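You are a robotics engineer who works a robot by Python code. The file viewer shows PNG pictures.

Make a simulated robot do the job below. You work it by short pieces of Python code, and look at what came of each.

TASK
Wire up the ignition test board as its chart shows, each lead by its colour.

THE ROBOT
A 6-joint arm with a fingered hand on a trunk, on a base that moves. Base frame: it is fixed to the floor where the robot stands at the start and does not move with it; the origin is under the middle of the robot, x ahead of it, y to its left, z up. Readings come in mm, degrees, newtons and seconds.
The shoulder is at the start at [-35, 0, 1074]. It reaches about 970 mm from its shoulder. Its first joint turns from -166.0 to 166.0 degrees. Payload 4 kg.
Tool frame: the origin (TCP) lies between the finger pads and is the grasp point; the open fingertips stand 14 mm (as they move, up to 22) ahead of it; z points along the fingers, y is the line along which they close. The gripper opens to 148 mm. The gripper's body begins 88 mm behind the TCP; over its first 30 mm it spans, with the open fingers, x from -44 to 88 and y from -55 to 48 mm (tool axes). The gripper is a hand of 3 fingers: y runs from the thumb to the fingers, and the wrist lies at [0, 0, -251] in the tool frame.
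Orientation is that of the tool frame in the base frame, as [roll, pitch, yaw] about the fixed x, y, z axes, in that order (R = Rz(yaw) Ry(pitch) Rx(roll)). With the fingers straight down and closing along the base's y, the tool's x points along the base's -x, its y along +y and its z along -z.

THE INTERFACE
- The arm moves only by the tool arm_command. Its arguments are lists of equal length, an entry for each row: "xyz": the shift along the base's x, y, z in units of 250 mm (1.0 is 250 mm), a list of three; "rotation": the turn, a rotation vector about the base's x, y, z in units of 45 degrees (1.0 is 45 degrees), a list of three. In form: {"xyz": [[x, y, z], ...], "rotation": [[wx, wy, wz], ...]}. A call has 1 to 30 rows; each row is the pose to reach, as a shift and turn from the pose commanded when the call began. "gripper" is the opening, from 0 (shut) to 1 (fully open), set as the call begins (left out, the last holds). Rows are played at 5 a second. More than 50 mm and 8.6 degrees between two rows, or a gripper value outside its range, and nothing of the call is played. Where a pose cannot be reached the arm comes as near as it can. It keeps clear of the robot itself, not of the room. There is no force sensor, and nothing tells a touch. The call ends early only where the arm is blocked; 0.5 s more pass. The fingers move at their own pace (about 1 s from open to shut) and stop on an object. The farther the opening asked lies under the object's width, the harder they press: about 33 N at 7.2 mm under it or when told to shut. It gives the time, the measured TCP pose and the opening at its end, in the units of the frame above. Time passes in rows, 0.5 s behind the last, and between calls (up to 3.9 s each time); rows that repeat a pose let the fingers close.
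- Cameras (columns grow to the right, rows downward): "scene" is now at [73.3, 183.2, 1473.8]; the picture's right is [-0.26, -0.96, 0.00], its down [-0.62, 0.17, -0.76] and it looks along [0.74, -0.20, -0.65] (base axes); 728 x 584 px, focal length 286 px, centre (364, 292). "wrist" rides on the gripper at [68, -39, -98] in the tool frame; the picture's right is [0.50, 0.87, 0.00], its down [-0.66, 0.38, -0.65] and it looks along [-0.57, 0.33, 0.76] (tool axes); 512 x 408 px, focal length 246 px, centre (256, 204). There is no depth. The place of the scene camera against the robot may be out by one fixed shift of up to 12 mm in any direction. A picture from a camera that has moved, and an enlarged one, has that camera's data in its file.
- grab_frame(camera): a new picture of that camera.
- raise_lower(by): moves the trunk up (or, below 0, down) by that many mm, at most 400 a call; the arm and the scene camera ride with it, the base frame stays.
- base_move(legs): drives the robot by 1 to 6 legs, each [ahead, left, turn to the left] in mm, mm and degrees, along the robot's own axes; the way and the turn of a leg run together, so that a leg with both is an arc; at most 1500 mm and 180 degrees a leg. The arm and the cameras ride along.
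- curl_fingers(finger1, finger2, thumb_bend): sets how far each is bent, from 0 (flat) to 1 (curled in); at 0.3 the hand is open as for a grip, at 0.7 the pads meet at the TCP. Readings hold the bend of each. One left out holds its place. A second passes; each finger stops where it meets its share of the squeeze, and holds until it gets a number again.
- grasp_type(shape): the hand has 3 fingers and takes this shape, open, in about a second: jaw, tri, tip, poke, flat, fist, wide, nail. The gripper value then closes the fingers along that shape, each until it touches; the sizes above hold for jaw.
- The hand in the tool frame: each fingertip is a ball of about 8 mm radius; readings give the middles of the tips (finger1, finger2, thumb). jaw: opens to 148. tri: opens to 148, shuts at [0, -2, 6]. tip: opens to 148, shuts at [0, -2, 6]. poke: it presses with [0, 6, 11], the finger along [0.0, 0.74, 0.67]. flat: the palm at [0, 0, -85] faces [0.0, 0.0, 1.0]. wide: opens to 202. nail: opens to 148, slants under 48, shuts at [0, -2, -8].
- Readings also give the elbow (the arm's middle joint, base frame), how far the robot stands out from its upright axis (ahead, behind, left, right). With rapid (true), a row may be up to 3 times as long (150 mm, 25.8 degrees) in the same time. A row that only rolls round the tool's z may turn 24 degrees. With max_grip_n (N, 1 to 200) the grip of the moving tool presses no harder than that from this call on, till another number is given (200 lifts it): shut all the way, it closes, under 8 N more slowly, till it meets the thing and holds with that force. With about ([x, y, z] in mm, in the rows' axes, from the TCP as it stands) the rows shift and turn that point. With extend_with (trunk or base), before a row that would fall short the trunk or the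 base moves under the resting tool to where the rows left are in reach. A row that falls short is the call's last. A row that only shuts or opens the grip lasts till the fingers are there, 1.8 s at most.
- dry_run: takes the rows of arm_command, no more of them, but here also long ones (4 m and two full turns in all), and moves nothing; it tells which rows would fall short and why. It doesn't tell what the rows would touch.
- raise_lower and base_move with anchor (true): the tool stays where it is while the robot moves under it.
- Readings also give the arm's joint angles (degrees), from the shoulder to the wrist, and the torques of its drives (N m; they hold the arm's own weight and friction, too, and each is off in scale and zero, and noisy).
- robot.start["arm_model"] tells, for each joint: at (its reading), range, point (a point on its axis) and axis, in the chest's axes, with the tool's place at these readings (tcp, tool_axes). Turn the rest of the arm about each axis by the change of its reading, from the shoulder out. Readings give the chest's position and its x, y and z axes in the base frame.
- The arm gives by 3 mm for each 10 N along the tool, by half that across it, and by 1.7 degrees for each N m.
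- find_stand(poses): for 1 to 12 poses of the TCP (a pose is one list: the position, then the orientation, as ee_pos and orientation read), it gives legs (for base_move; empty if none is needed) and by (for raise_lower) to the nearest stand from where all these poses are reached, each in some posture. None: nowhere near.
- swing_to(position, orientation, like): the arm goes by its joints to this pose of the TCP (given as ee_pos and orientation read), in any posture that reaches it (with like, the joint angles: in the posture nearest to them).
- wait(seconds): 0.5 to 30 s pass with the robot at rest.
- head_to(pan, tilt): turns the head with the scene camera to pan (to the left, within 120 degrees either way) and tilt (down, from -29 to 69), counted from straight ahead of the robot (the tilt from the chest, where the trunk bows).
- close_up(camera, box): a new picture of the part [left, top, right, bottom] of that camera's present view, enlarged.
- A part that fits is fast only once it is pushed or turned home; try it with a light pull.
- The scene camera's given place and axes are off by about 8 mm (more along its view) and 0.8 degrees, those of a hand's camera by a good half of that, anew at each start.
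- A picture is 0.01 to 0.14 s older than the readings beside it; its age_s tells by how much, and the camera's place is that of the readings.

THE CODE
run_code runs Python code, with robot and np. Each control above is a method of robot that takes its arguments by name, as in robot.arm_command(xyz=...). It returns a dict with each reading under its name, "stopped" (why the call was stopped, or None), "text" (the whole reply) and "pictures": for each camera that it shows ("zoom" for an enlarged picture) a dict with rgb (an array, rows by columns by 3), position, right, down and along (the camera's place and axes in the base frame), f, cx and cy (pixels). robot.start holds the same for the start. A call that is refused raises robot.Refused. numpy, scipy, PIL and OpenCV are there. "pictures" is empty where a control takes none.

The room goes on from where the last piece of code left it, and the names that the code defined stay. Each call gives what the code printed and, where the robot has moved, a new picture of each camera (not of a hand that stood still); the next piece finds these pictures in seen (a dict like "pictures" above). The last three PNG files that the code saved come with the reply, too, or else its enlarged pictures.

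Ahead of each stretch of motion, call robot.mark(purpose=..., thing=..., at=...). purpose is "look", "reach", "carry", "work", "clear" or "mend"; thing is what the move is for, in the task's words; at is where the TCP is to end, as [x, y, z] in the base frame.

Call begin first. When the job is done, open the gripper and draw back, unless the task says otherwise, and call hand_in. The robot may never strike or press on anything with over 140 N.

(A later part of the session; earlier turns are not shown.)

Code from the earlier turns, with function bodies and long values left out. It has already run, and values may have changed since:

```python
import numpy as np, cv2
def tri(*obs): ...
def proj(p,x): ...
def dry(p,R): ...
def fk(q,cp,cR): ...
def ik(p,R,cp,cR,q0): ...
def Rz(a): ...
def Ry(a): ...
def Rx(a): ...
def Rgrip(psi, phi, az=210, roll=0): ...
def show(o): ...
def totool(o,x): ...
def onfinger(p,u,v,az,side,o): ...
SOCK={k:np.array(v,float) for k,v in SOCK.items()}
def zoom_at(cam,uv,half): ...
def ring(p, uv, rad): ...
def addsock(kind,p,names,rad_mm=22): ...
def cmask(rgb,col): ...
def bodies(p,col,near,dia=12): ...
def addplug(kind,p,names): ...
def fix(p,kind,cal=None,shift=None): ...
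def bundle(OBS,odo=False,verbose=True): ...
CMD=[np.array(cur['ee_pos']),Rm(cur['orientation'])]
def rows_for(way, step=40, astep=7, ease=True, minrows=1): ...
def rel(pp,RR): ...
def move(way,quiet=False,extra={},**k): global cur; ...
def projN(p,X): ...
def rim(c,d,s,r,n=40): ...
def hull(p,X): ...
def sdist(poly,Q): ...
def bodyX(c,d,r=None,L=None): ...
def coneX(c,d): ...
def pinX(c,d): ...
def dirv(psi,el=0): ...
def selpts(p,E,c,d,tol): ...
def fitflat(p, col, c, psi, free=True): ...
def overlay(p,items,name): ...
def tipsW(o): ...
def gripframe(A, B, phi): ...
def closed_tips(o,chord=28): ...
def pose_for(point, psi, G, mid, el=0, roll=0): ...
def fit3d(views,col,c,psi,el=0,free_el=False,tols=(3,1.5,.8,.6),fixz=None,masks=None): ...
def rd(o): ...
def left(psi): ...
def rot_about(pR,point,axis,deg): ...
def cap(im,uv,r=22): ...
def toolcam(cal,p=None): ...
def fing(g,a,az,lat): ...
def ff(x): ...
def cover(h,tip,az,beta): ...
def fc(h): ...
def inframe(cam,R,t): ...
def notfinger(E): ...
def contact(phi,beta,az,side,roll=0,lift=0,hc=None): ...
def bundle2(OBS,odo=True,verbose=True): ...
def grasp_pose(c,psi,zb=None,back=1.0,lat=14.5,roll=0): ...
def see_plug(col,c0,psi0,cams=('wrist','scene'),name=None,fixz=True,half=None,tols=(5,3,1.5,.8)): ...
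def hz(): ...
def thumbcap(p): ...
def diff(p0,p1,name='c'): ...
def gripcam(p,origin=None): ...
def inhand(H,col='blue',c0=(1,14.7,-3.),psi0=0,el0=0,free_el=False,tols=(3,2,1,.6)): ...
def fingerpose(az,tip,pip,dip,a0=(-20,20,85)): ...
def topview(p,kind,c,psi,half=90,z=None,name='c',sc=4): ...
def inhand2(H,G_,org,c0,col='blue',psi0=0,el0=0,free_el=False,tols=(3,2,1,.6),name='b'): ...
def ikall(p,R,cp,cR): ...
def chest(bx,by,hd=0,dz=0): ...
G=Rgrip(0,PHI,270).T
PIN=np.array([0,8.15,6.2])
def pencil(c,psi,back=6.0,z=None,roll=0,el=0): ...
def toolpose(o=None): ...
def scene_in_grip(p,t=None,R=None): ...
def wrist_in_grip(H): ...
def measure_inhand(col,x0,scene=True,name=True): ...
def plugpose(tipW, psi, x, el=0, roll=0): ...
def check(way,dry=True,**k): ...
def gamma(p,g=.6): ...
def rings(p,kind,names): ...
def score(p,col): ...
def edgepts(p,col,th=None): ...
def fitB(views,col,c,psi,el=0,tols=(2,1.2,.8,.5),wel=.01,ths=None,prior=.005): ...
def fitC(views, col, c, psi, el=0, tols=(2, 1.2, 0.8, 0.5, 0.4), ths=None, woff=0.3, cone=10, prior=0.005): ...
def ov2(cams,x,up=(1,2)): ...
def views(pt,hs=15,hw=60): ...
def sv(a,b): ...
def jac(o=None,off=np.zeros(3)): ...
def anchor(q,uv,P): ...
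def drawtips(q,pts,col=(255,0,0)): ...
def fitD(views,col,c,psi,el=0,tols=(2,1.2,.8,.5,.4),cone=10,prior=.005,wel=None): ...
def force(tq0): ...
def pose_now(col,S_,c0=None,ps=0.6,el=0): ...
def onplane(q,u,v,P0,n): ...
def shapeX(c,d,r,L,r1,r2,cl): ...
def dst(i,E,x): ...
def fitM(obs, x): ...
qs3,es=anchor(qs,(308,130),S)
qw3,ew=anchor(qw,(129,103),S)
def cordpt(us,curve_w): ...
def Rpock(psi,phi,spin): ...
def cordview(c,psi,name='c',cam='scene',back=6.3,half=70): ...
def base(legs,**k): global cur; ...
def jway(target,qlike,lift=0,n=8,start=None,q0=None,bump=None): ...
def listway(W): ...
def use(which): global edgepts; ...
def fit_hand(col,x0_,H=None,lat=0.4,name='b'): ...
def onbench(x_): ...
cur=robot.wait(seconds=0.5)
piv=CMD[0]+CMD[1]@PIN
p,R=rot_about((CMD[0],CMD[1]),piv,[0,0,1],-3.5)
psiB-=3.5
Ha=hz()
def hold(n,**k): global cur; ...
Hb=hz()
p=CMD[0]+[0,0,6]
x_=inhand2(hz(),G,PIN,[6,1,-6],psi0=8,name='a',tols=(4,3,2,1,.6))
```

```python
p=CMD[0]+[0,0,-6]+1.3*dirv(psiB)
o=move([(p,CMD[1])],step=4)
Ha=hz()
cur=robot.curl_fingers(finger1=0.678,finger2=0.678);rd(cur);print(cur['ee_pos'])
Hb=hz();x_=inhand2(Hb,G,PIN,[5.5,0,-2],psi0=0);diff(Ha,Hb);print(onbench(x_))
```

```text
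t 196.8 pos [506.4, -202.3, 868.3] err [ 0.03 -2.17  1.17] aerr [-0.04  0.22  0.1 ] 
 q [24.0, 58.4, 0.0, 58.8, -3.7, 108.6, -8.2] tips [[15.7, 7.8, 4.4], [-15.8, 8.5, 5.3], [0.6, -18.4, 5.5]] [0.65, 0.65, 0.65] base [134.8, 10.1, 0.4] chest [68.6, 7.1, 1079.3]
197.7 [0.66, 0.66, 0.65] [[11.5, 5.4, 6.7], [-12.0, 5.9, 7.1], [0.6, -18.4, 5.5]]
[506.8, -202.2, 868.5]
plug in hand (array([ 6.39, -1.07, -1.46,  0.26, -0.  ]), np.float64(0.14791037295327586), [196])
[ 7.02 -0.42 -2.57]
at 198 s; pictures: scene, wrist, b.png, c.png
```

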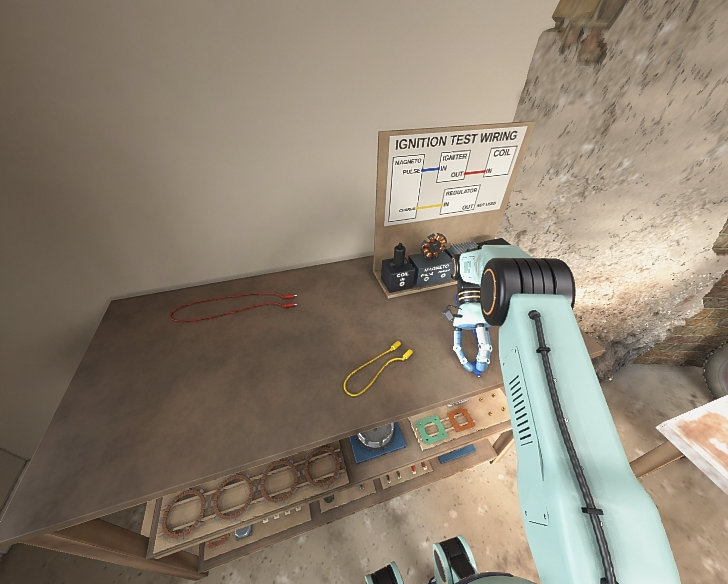

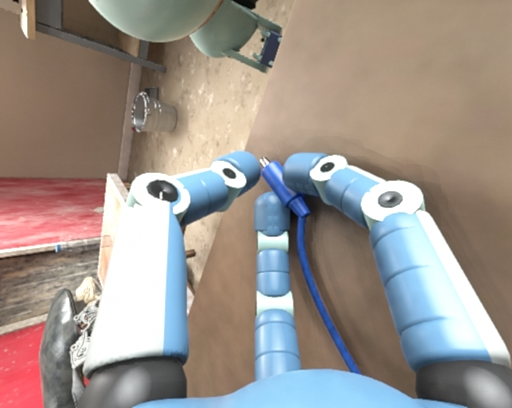

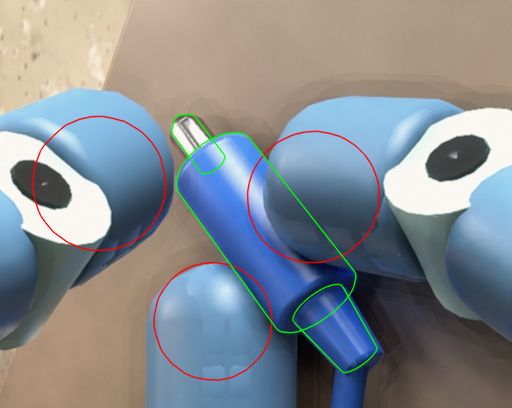

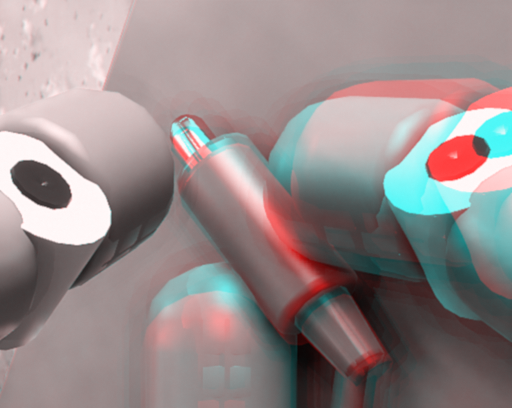

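```python
p=CMD[0]+[0,0,16]
robot.mark(purpose='carry',thing='second blue plug to MAGNETO PULSE',at=[float(v) for v in p])
o=move([(p,CMD[1])],step=6)
Hc=hz();diff(Hb,Hc);xh=fit_hand('blue',[7,0,-3,0,0],Hc,lat=0)
```

```text
t 198.8 pos [505.6, -201.4, 883.9] err [-0.77 -1.27  0.77] aerr [-0.1   0.03 -0.  ] 
 q [24.1, 56.8, 0.0, 59.4, -3.7, 109.5, -8.4] tips [[11.1, 8.9, 8.1], [-12.3, 7.8, 8.5], [0.6, -18.4, 5.5]] [0.66, 0.65, 0.65] base [134.8, 10.1, 0.4] chest [68.7, 7.1, 1079.3]
in hand [  8.07   0.12  -6.   -12.3   16.87] 0.17 239
at 199 s; pictures: scene, wrist, c.png, b.png
```

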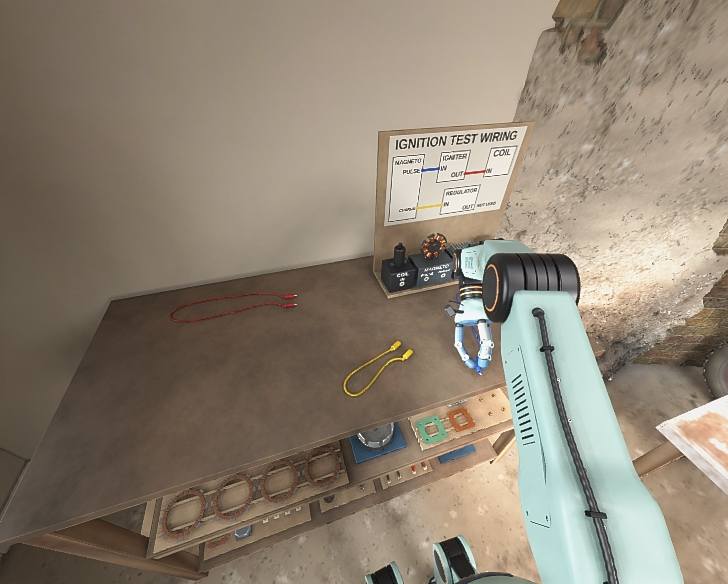

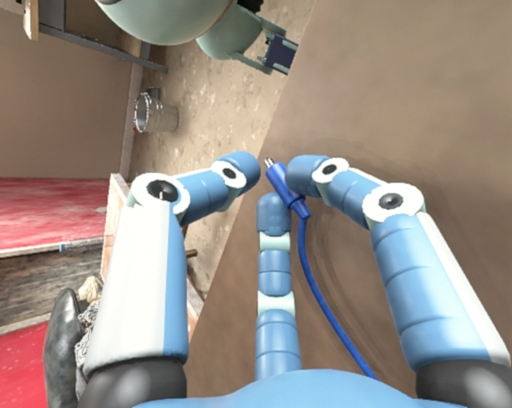

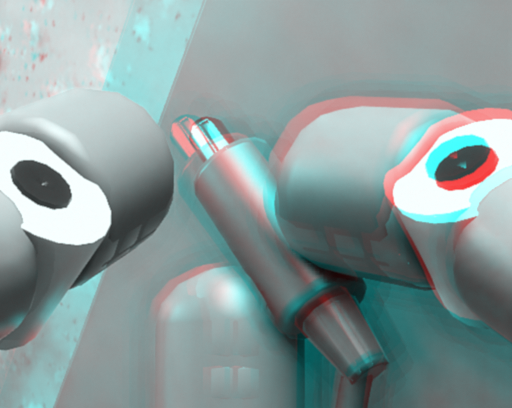

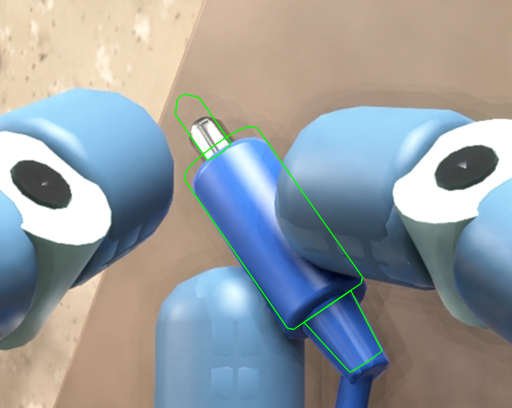

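```python
xh=np.array([6.3,0,-4.6,-2,1.])
Sp=SOCK['pulse'].copy()
pe,Re=plugpose(Sp-[16,0,0],0.6,xh,el=0)
way=[]
p0=CMD[0].copy()
for k,(ps,el) in zip((.2,.45,.7,.88),((128,-9),(88,-10),(45,-4),(16,0))):
    pt=p0*(1-k)+pe*k+np.array([-15,25,8])*np.sin(np.pi*k);way.append((pt,Rgrip(ps,55+el,270)))
way.append((pe,Re));listway(way)
qq=check(way,step=30,astep=7)
```

```text
[ 551. -189.  892.] wrist [ 662. -331. 1067.] pin hd/el [128.  -9.]
[ 612. -182.  901.] wrist [ 606. -360. 1078.] pin hd/el [ 88. -10.]
[ 682. -191.  905.] wrist [ 544. -329. 1063.] pin hd/el [45. -4.]
[ 737. -205.  906.] wrist [ 539. -261. 1050.] pin hd/el [16.  0.]
[ 774. -216.  905.] wrist [ 571. -225. 1053.] pin hd/el [ 3. -1.]
25 rows; first 25 : every row is in reach
q min [25. 36. 58. -1. 30. -6.  0.] max [ 38.  57. 101. 120. 109.  49.   0.] end [ 27.  37.  99. 120.  30.  42.   0.] maxstep 8.92862035132437
at 199 s; pictures: scene, wrist
```

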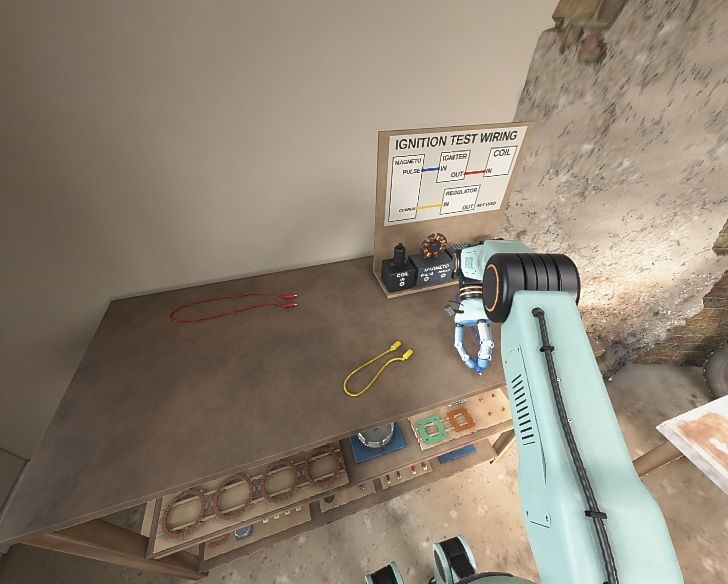

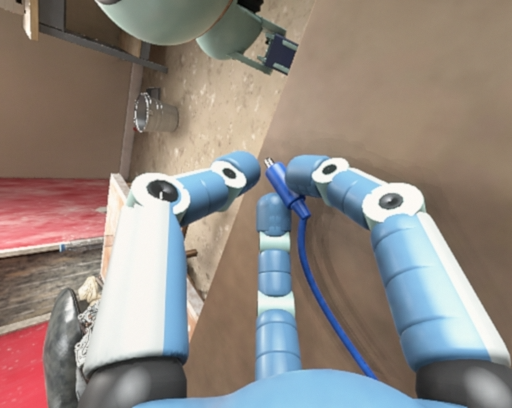

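```python
robot.mark(purpose='carry',thing='second blue plug to MAGNETO PULSE',at=[float(v) for v in pe])
o=move(way,step=30,astep=7)
use('new');He=hz();diff(Hc,He)
qs,qw=views(Sp-[25,0,0],hs=20,hw=65);sv(qs,qw);print(proj(qs,Sp),proj(qw,Sp)*2)
print(ring(qs,proj(qs,Sp),70),ring(qw,proj(qw,Sp),70))
```

```text
t 204.2 pos [774.6, -217.1, 904.5] err [ 0.4  -1.51 -0.76] aerr [0.36 0.22 0.1 ] 
 q [26.7, 36.8, 0.0, 98.4, 118.9, 30.0, 43.5] tips [[11.1, 8.9, 8.1], [-12.3, 7.8, 8.5], [0.6, -18.4, 5.5]] [0.66, 0.65, 0.65] base [134.8, 10.1, 0.4] chest [68.7, 7.0, 1079.3]
[306.14 214.2 ] [355.8  183.64]
None [178.49  96.12]
at 204 s; pictures: scene, wrist, c.png, a.png, b.png
```

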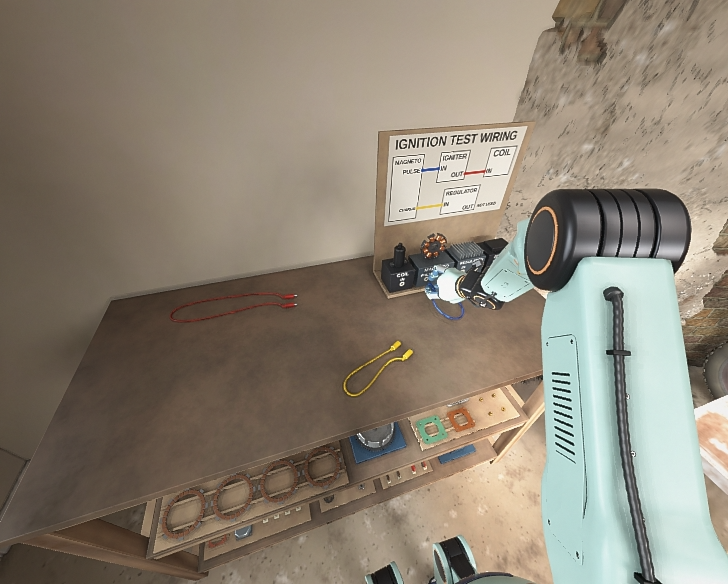

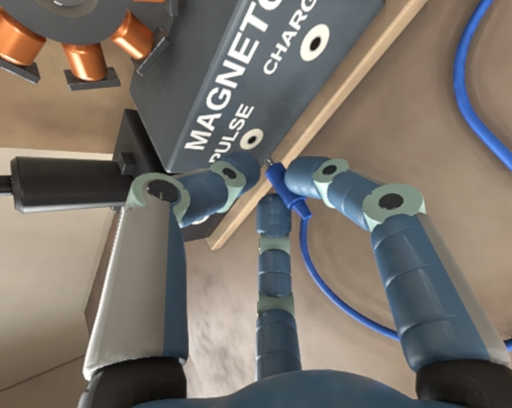

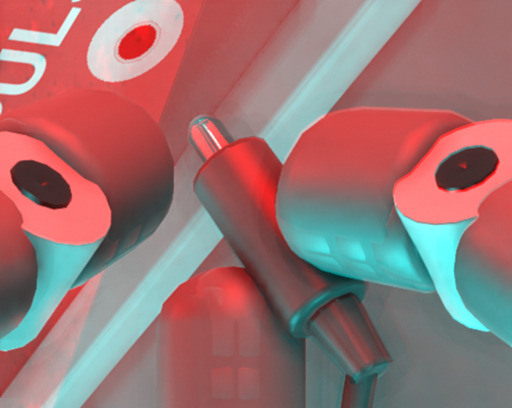

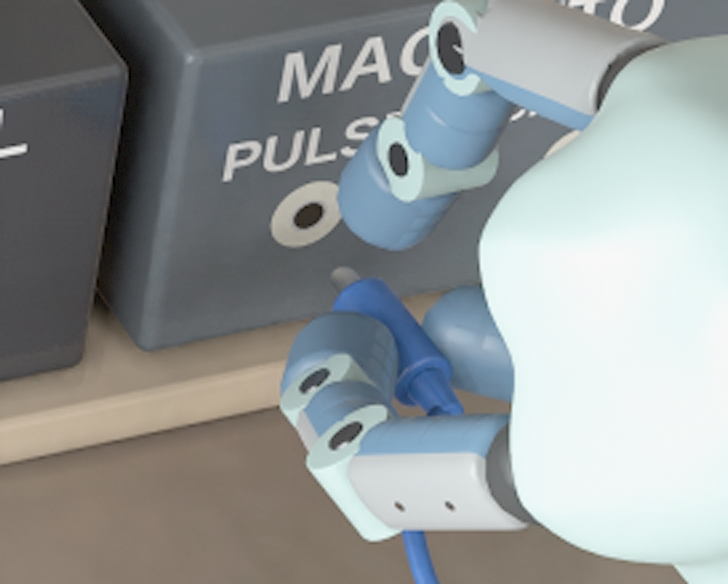

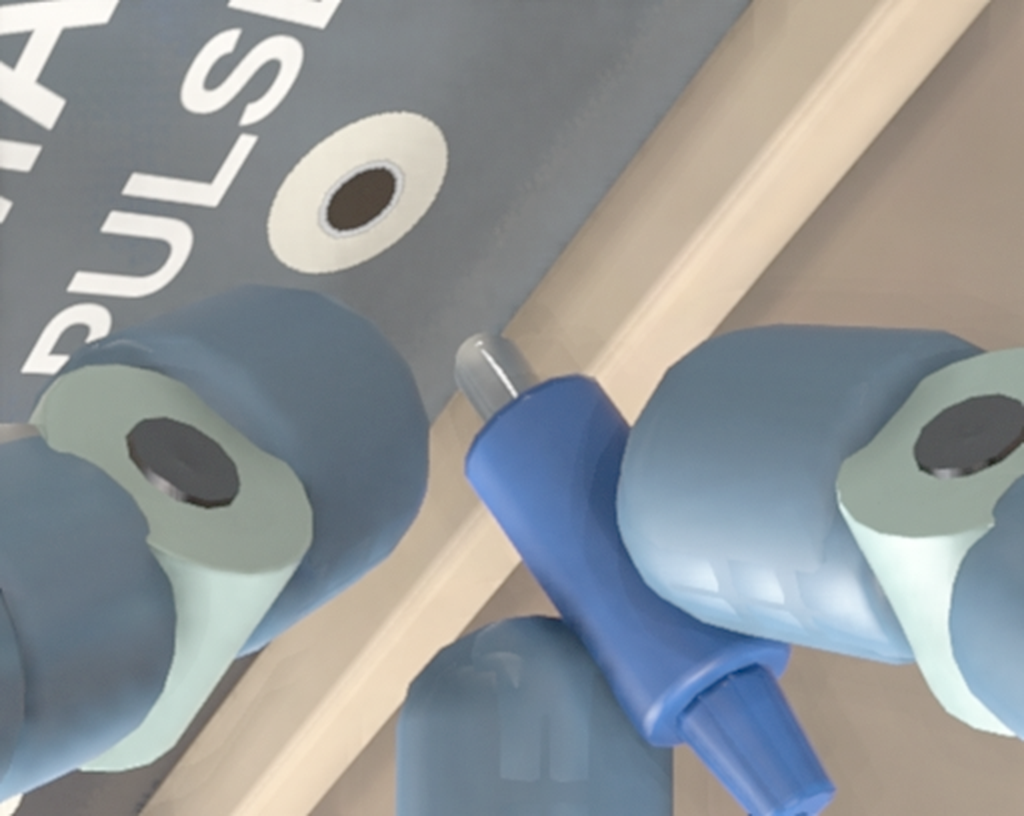

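```python
def align(col,us,uw,guess,pts=None):
    global qs3,qw3
    Sx,e=tri((qs,*us),(qw,uw[0]/2,uw[1]/2));print('sock',Sx,e)
    qs3,_=anchor(qs,us,Sx);qw3,_=anchor(qw,(uw[0]/2,uw[1]/2),Sx)
    x=np.array(guess,float)
    if pts:
        r=fitM([(qs3 if c=='s' else qw3,s_,u/(1 if c=='s' else 2),v/(1 if c=='s' else 2)) for c,s_,u,v in pts],x);x=r[0];print('manual',r,'tip-S',x[:3]+22.2*dirv(x[3],x[4])-Sx)
    r=fitD([qs3,qw3],col,x[:3],x[3],x[4],tols=(1.5,1,.6,.5) if pts else (4,3,2,1.2,.8,.5),cone=10.2);x=r[0];T=x[:3]+22.2*dirv(x[3],x[4]);print(r,'tip-S',T-Sx)
    ov2([qs3,qw3],x);return Sx,x,T
Sx,xw,T_=align('blue',(309,215),(361,199),np.r_[Sp-[38,0,0],0,0],[('s',19.9,346,281),('w',19.9,486,364),('w',13,535,437),('w',-13,716,684),('s',-13,425,381)])
```

```text
sock [ 817.27 -214.9   891.  ] [0.3, 0.3]
manual (array([ 779.66, -214.59,  889.  ,    1.19,   -1.81]), array([-0.4, -0.1,  0.2,  0.1, -0.2, -0.6,  0.1,  0.5,  0.3,  0.1])) tip-S [-15.43   0.76  -2.71]
(array([ 779.56, -214.24,  888.72,    1.42,   -1.51]), 0.19, [240, 403]) tip-S [-15.53   1.21  -2.87]
at 204 s; pictures: a.png, b.png
```

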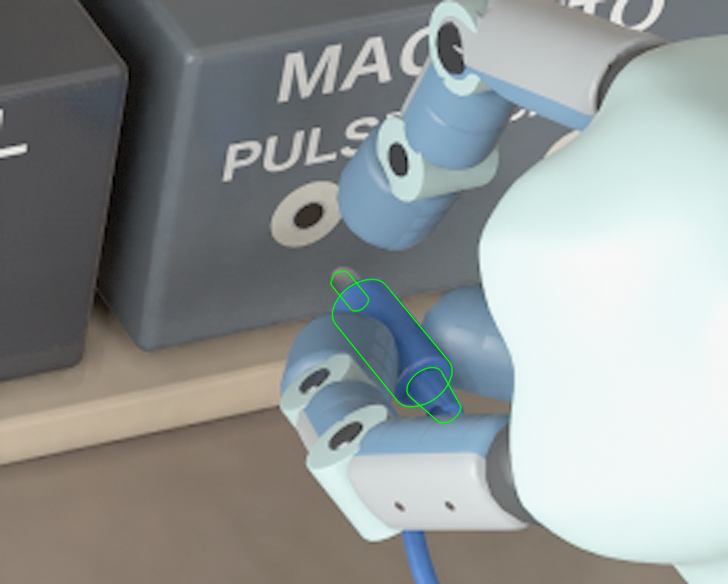

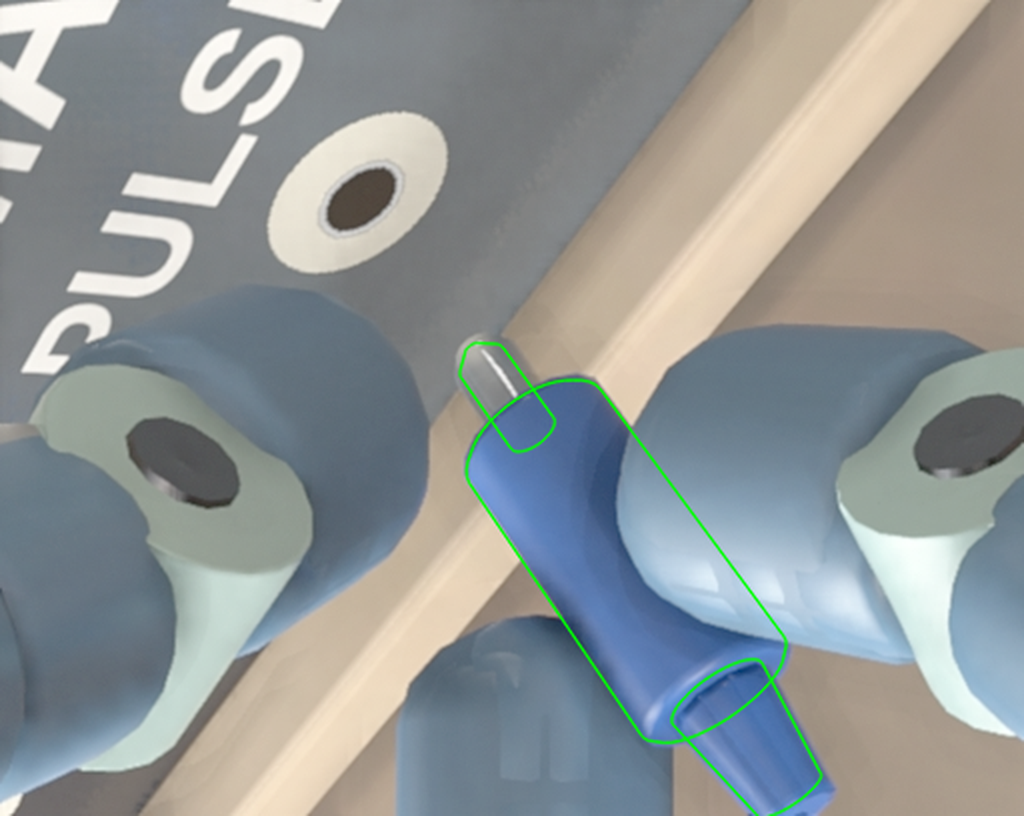

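```python
p=CMD[0]+[12.5,-0.9,2.9]
robot.mark(purpose='carry',thing='second blue plug to MAGNETO PULSE',at=[float(v) for v in p])
o=move([(p,CMD[1])],step=6)
qs,qw=views(Sp-[20,0,0],hs=20,hw=65);sv(qs,qw);print(proj(qs,Sx),proj(qw,Sx)*2);tq0=np.array(cur['joint torques'])
xw=pose_now('blue',Sx,Sx-[25.2,0,-0.6],1.3,-1.5)
```

```text
t 205.3 pos [786.1, -217.8, 908.4] err [-0.6  -1.31  0.24] aerr [0.36 0.22 0.2 ] 
 q [26.3, 37.7, 0.0, 95.6, 116.5, 28.8, 46.6] tips [[11.1, 8.9, 8.1], [-12.3, 7.8, 8.5], [0.6, -18.4, 5.5]] [0.66, 0.65, 0.65] base [134.8, 10.1, 0.4] chest [68.7, 7.0, 1079.3]
[322.05 232.35] [386.24 236.8 ]
(array([ 793.93, -216.94,  890.91,    1.4 ,   -1.04]), 0.22, [226, 383]) tip-S [-1.15 -1.5  -0.5 ] 
tips [[-29.36 -13.84   5.35]
 [-29.53   9.57   6.17]
 [-15.85  -2.84  28.99]]
at 205 s; pictures: scene, wrist, a.png, b.png
```

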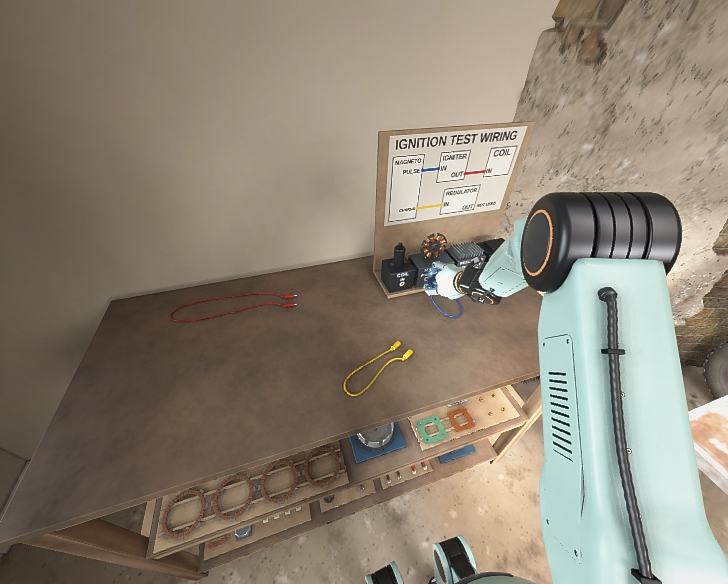

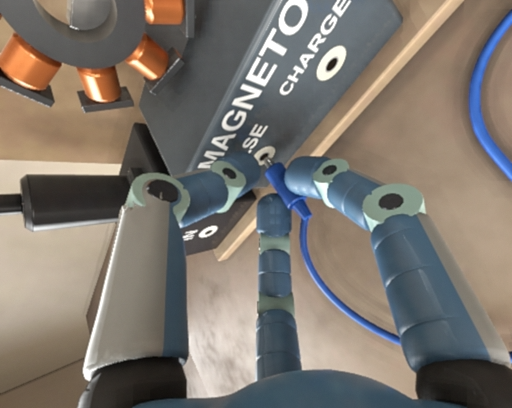

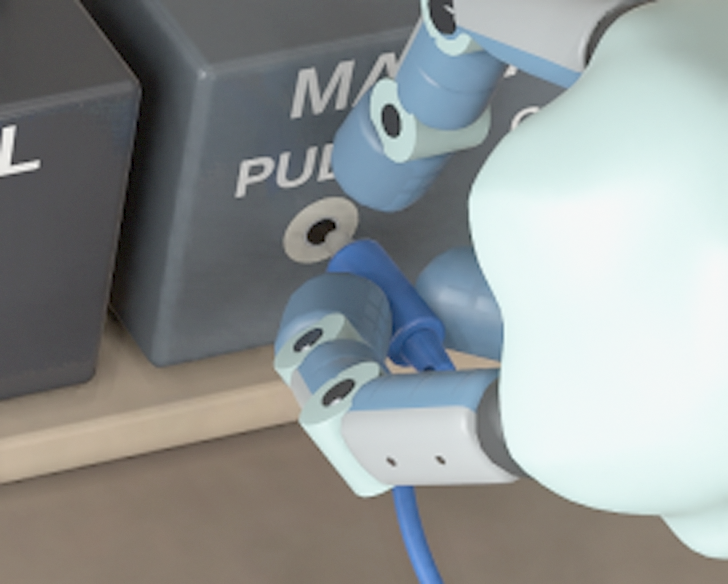

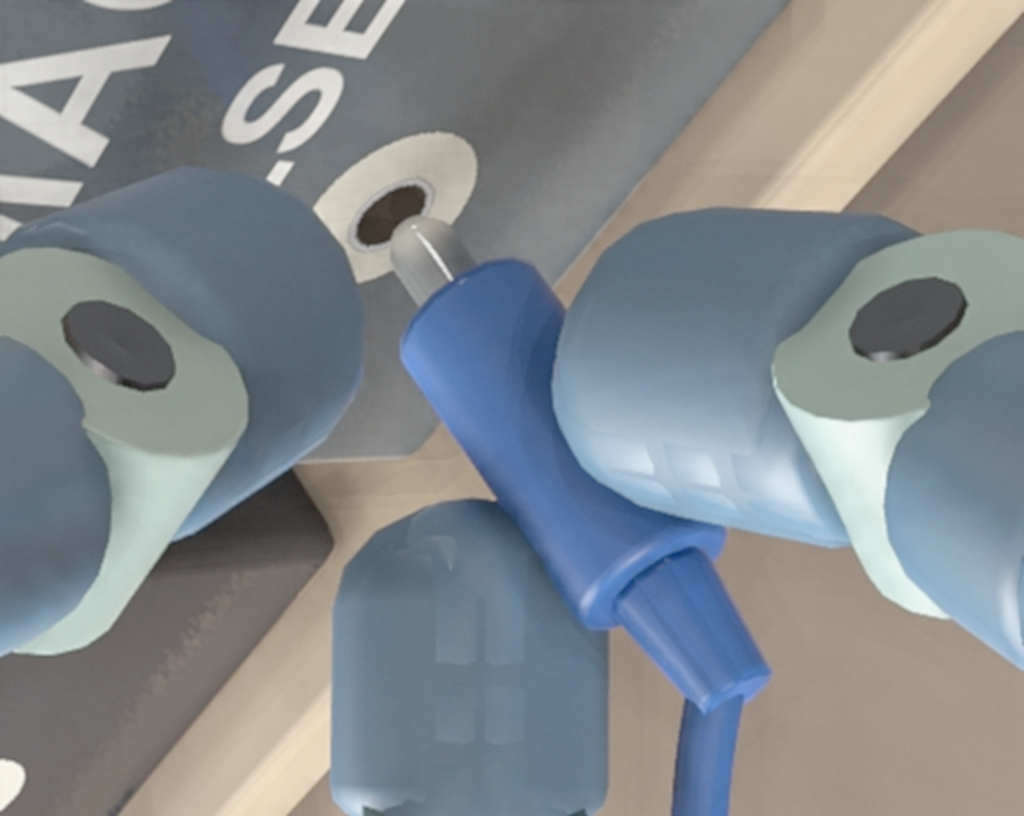

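```python
Sx2,xw,T_=align('blue',(321.5,231.5),(392,215),xw,[('s',19.9,338,243),('w',19.9,421,247),('w',13,470,320),('w',-13,651,567),('s',-13,417,341)])
```

```text
sock [ 818.91 -215.78  889.8 ] [0.0, 0.0]
manual (array([ 794.15, -217.14,  890.95,    1.34,   -1.46]), array([-0.2, -0. ,  0.2,  0.2, -0.2, -0.6, -0.1,  0.3,  0.2,  0.2])) tip-S [-2.57 -0.85  0.59]
(array([ 794.02, -216.95,  890.87,    1.44,   -1.15]), 0.18, [223, 356]) tip-S [-2.7  -0.62  0.63]
at 205 s; pictures: a.png, b.png
```

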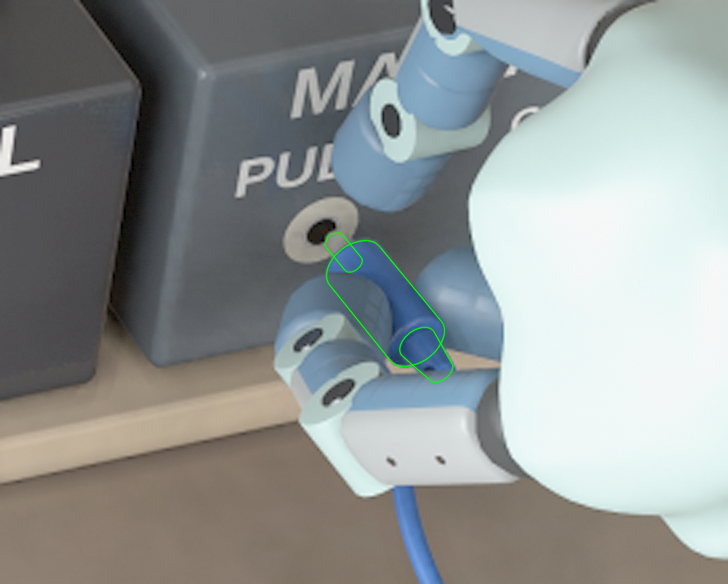

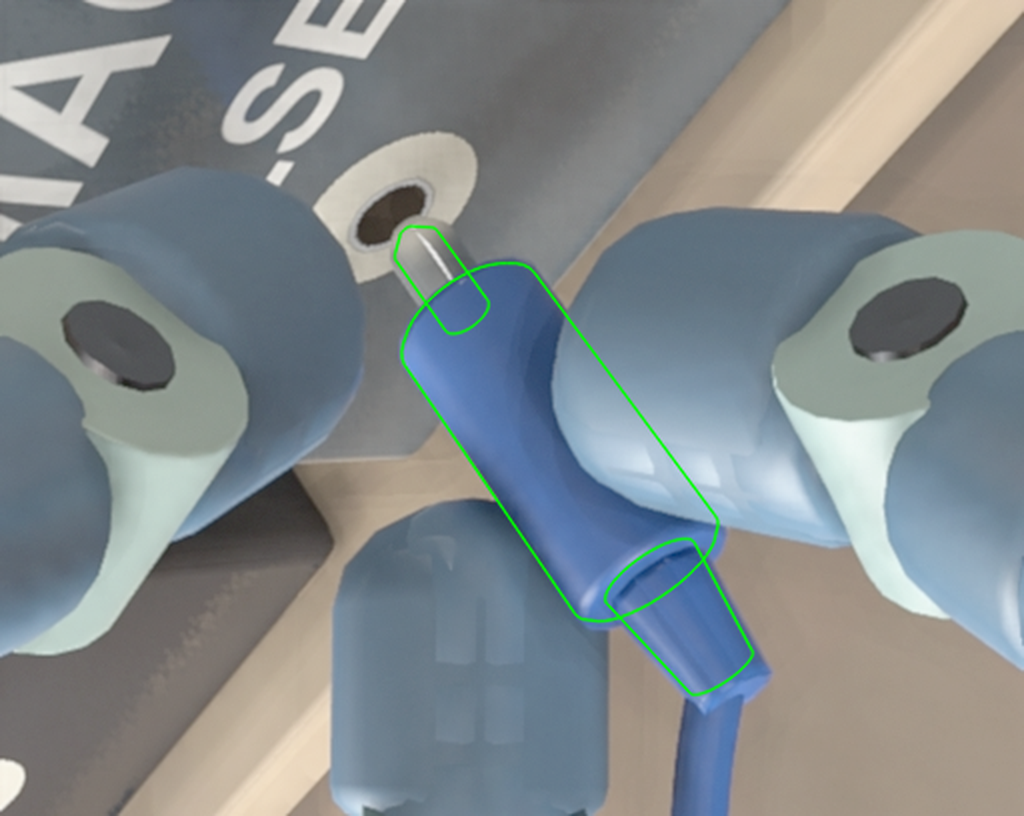

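```python
R=CMD[1];p1=CMD[0]+[2.5,0.8,-0.4];p2=p1+[4.3,0.4,0.2]
robot.mark(purpose='work',thing='push blue plug into MAGNETO PULSE',at=[float(v) for v in p2])
Hf=hz();o=move([(p1,R),(p2,R)],step=3);print('F',force(tq0))
qs,qw=views(Sp-[20,0,0],hs=20,hw=65);sv(qs,qw);Hg=hz();diff(Hf,Hg)
xw=pose_now('blue',Sx2,Sx2-[19.5,0,0],1.3,0)
```

```text
t 206.4 pos [793.0, -215.8, 907.4] err [-0.5  -0.51 -0.56] aerr [0.36 0.22 0.2 ] 
 q [25.9, 38.3, 0.0, 94.4, 115.9, 28.3, 47.5] tips [[10.9, 10.3, 8.3], [-12.2, 8.9, 8.0], [0.6, -18.4, 5.5]] [0.66, 0.65, 0.65] base [134.8, 10.1, 0.4] chest [68.4, 7.1, 1079.3]
F [ 2.9 -0.2 -0.7]
(array([ 797.34, -215.06,  891.07,    1.32,    0.14]), 0.18, [208, 399]) tip-S [0.63 1.23 1.33] 
tips [[-24.77 -10.79   4.31]
 [-25.31  12.3    5.78]
 [-10.59   0.04  29.2 ]]
at 206 s; pictures: scene, wrist, a.png, b.png, c.png
```

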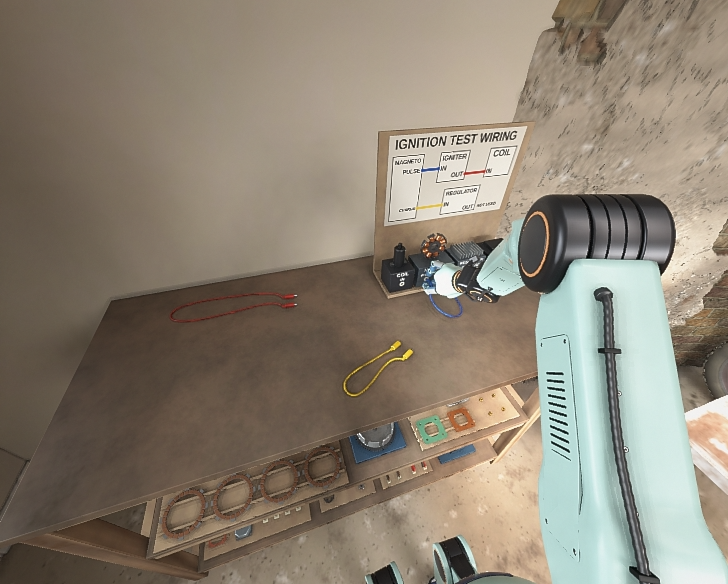

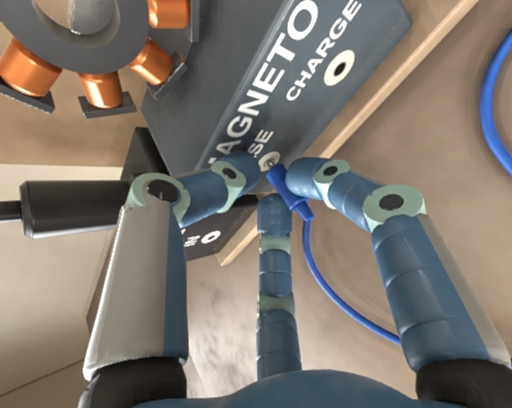

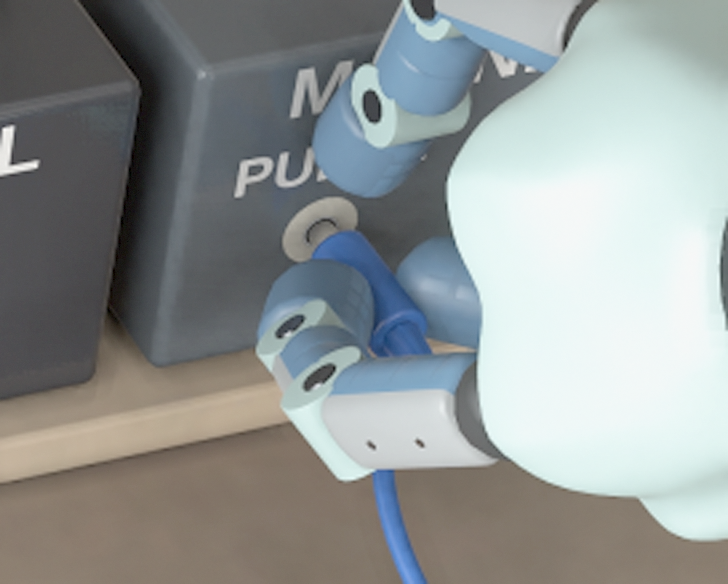

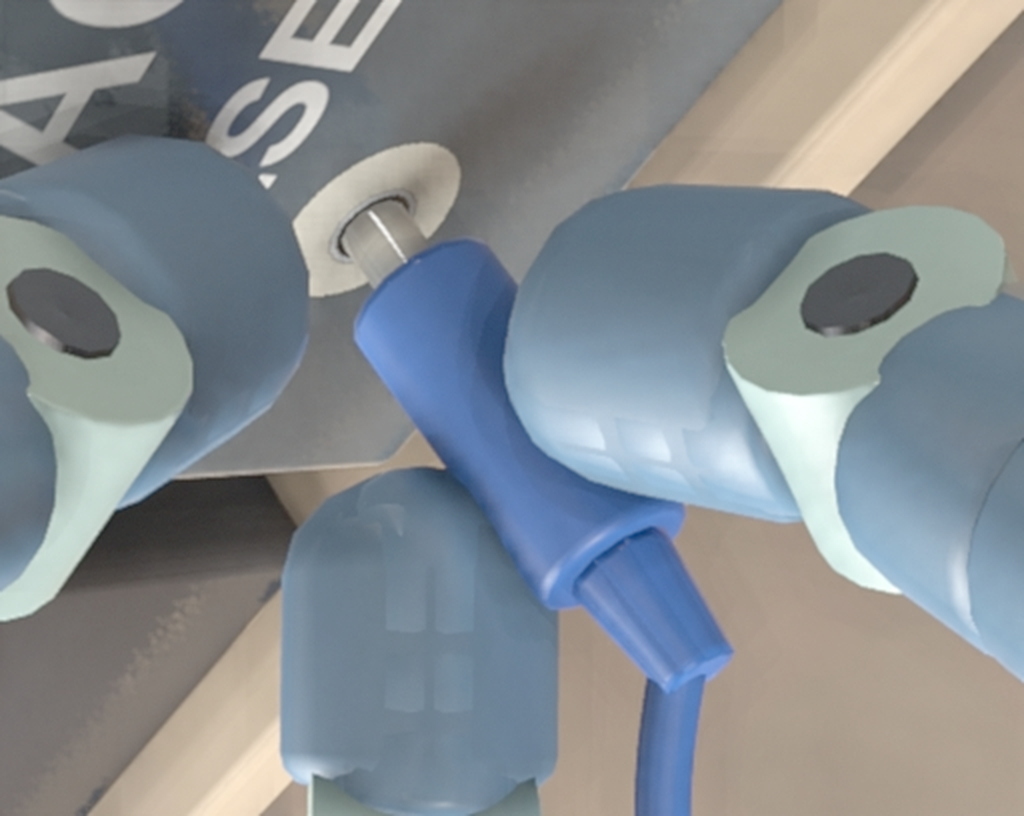

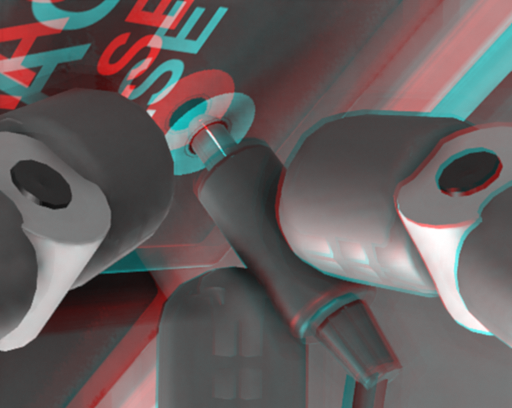

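```python
Sx3,xw,T_=align('blue',(321,231),(377,228),xw)
fw=fix(seen['wrist'],'wrist');fw['position']=fw['position']+(qw3['position']-qw['position'])
def cord3(us_list,curve,qa=None,qb=None,S0=None):
    for us in us_list:
        best=None
        for i in range(len(curve)-1):
            for k in np.linspace(0,1,20):
                uv=np.array(curve[i])*(1-k)+np.array(curve[i+1])*k;X,e=tri((qa,*us),(qb,*uv))
                if best is None or e[0]<best[1]: best=((X-S0).round(1),e[0])
        print(best)
cord3([(385,475),(392,520),(415,580)],[(308,218),(306,235),(310,258),(322,283),(345,310),(375,332),(400,342)],qs3,fw,Sx3)
print('tail',xw[:3]-23.2*dirv(xw[3],xw[4])-Sx3, 'hand centre',tipsW(cur)[:2].mean(0)+(qw3['position']-qw['position'])-Sx3)
```

```text
sock [ 817.42 -214.92  891.26] [0.0, 0.0]
(array([ 797.41, -215.04,  891.05,    1.32,    0.06]), 0.17, [204, 397]) tip-S [ 2.18  0.39 -0.19]
(array([-64.4,  17.8,  -5.1]), 0.1)
(array([-74.3,  20.8,  -7.3]), 0.0)
(array([-86.5,  21.6, -11.4]), 0.0)
tail [-43.21  -0.66  -0.23] hand centre [-23.53  -0.09   3.6 ]
at 206 s; pictures: a.png, b.png
```

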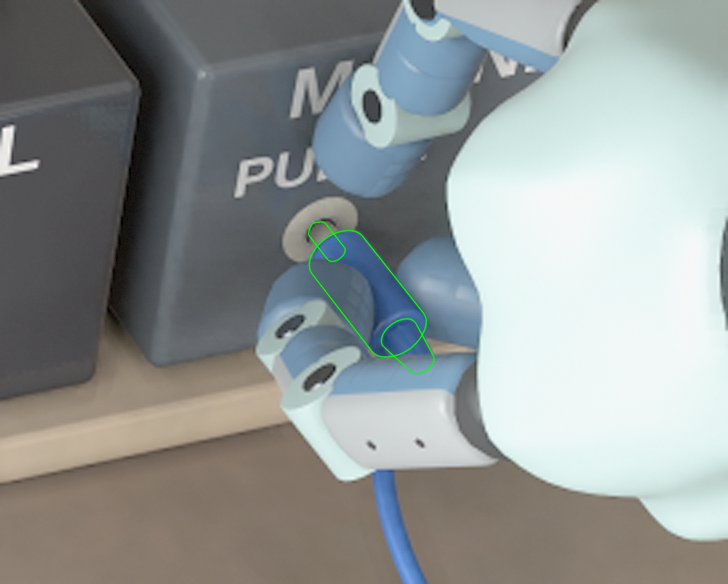

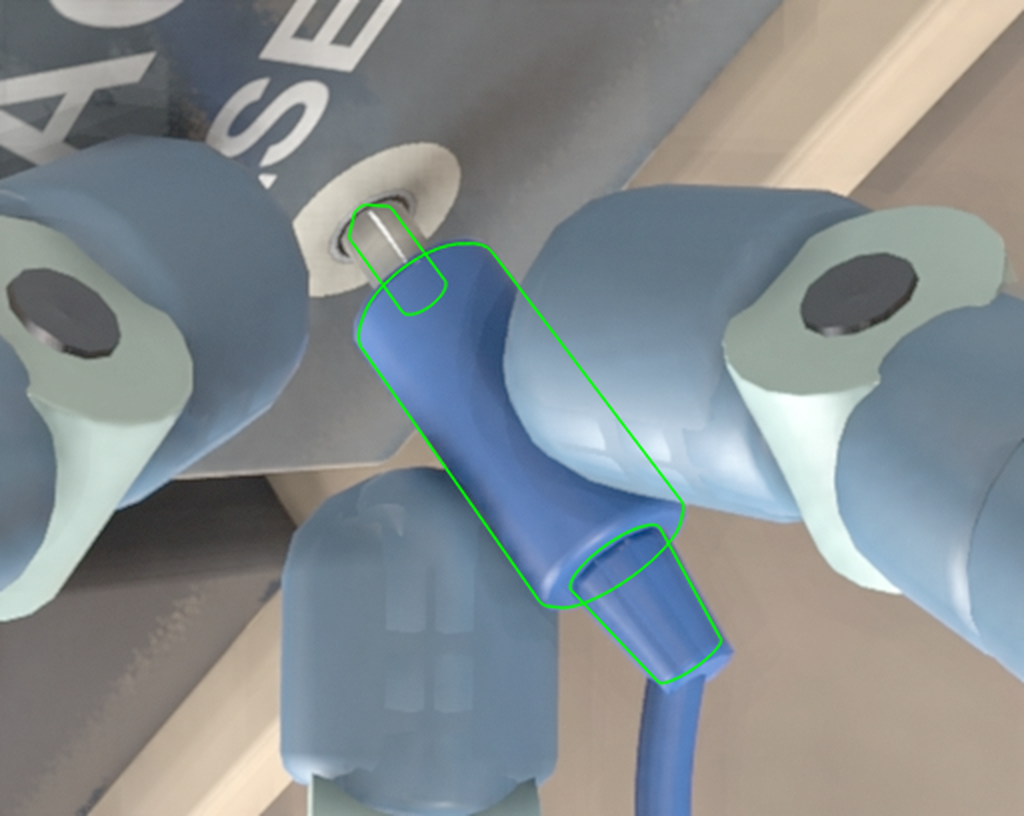

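```python
robot.mark(purpose='work',thing='blue plug in MAGNETO PULSE: shift the fingers behind its shoulder',at=[float(v) for v in CMD[0]+[-12,0,-15]])
cur=robot.curl_fingers(finger1=0.645,finger2=0.645);rd(cur)
qs,qw=views(Sp-[20,0,0],hs=20,hw=65);sv(qs,qw);Hh=hz();diff(Hg,Hh)
xw=pose_now('blue',Sx3,xw[:3],xw[3],xw[4])
```

```text
207.5 [0.64, 0.64, 0.65] [[15.7, 10.6, 6.0], [-16.4, 8.9, 6.1], [0.6, -18.4, 5.5]]
(array([ 793.05, -216.43,  895.19,    8.48,   22.43]), 0.3, [65, 216]) tip-S [-4.07  1.51 12.4 ] 
tips [[-25.64 -17.14   3.92]
 [-26.07  14.96   5.46]
 [ -9.76  -1.44  27.81]]
at 208 s; pictures: scene, wrist, a.png, b.png, c.png
```

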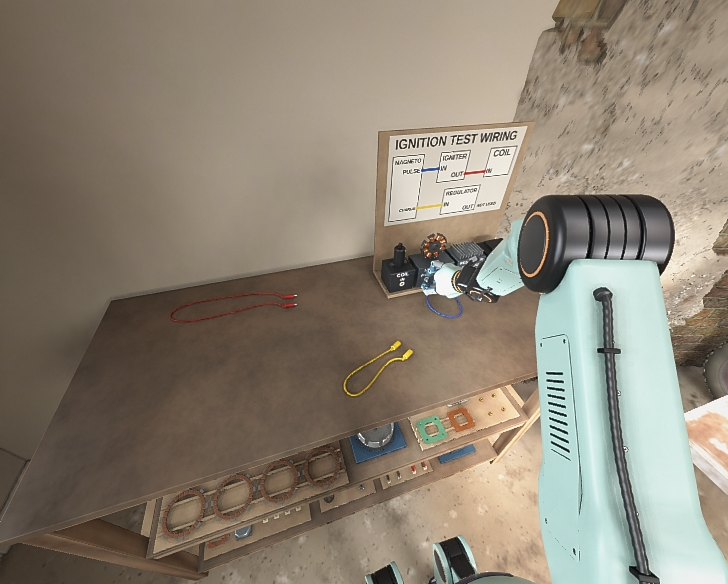

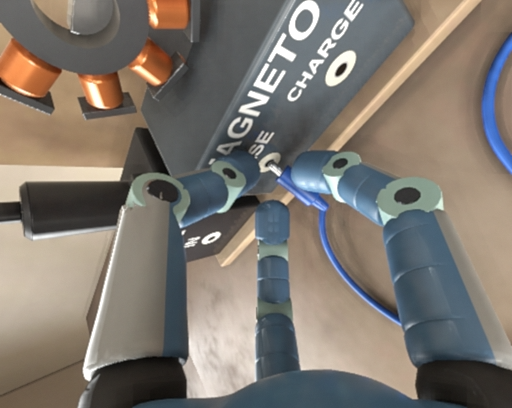

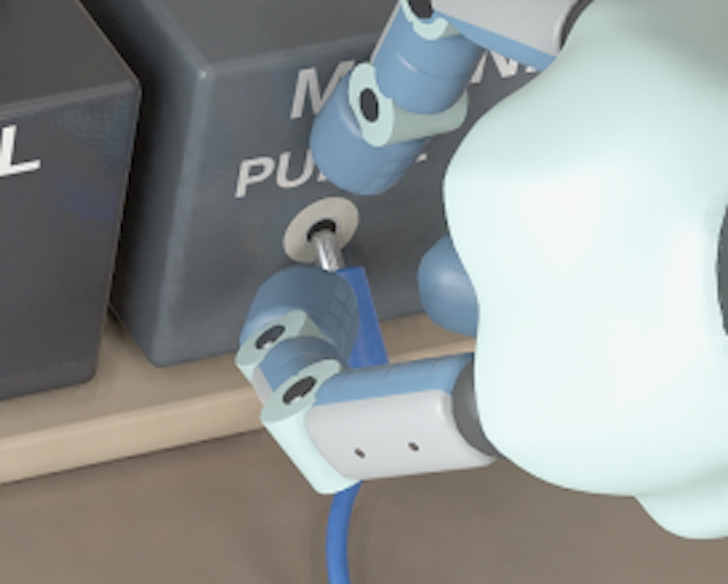

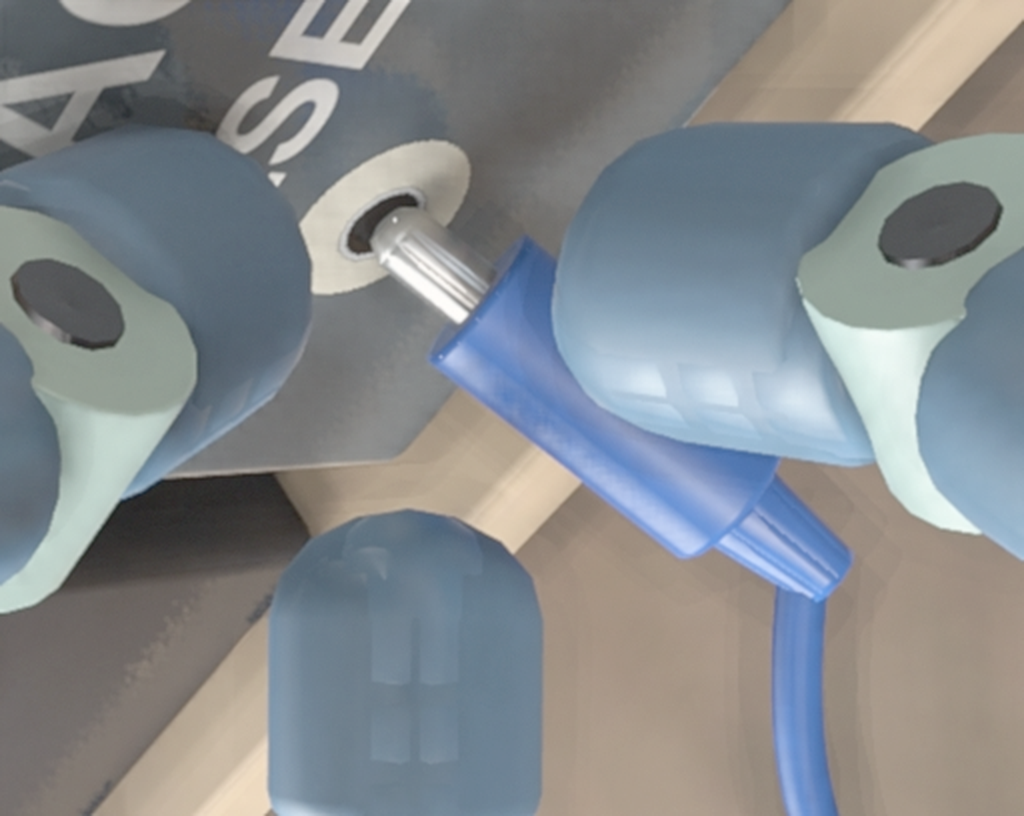

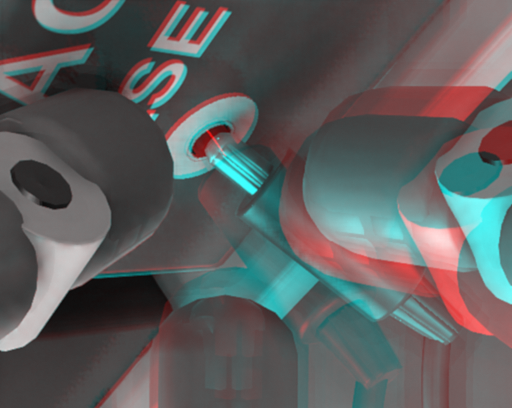

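```python
Sx4,xw,T_=align('blue',(321,231),(385,222),np.r_[Sx3-21*dirv(0,30),0,30],[('s',19.9,324,241),('s',13,337,277),('w',19.9,400,235),('w',13,482,300),('w',-13,735,510),('w',-23.2,836,574)])
dd=dirv(xw[3],xw[4]);ew=qw3['position']-qw['position'];print('tail',xw[:3]-23.2*dd-Sx4,'neck',xw[:3]-18*dd-Sx4,ew)
fw=fix(seen['wrist'],'wrist');fw['position']=fw['position']+ew
cord3([(345,490),(338,530),(340,580)],[(323,210),(323,228),(330,250),(343,273),(363,297),(385,315),(402,325)],qs3,fw,Sx4)
print('ee err',np.array(cur['ee_pos'])-CMD[0],Sx4)
```

```text
sock [ 817.87 -215.17  890.55] [0.3, 0.3]
manual (array([ 799.32, -215.17,  878.25,   -0.14,   34.36]), array([ 0.2,  0.1, -0.4, -0.5,  0.6,  0.6, -0.3, -0.2,  0.1, -0.7, -0. ,
        0.5])) tip-S [-0.23 -0.04  0.22]
(array([ 799.85, -214.59,  877.33,   -1.58,   37.02]), 0.19, [121, 364]) tip-S [-0.31  0.09  0.15]
tail [-36.54   1.09 -27.19] neck [-32.39   0.98 -24.05] [0.19 0.06 0.16]
(array([-42.8,  11. , -29.5]), 0.0)
(array([-51. ,  16.2, -31.5]), 0.1)
(array([-62.2,  20.9, -33.7]), 0.1)
ee err [-1.1  -1.11 -0.56] [ 817.87 -215.17  890.55]
at 208 s; pictures: a.png, b.png
```

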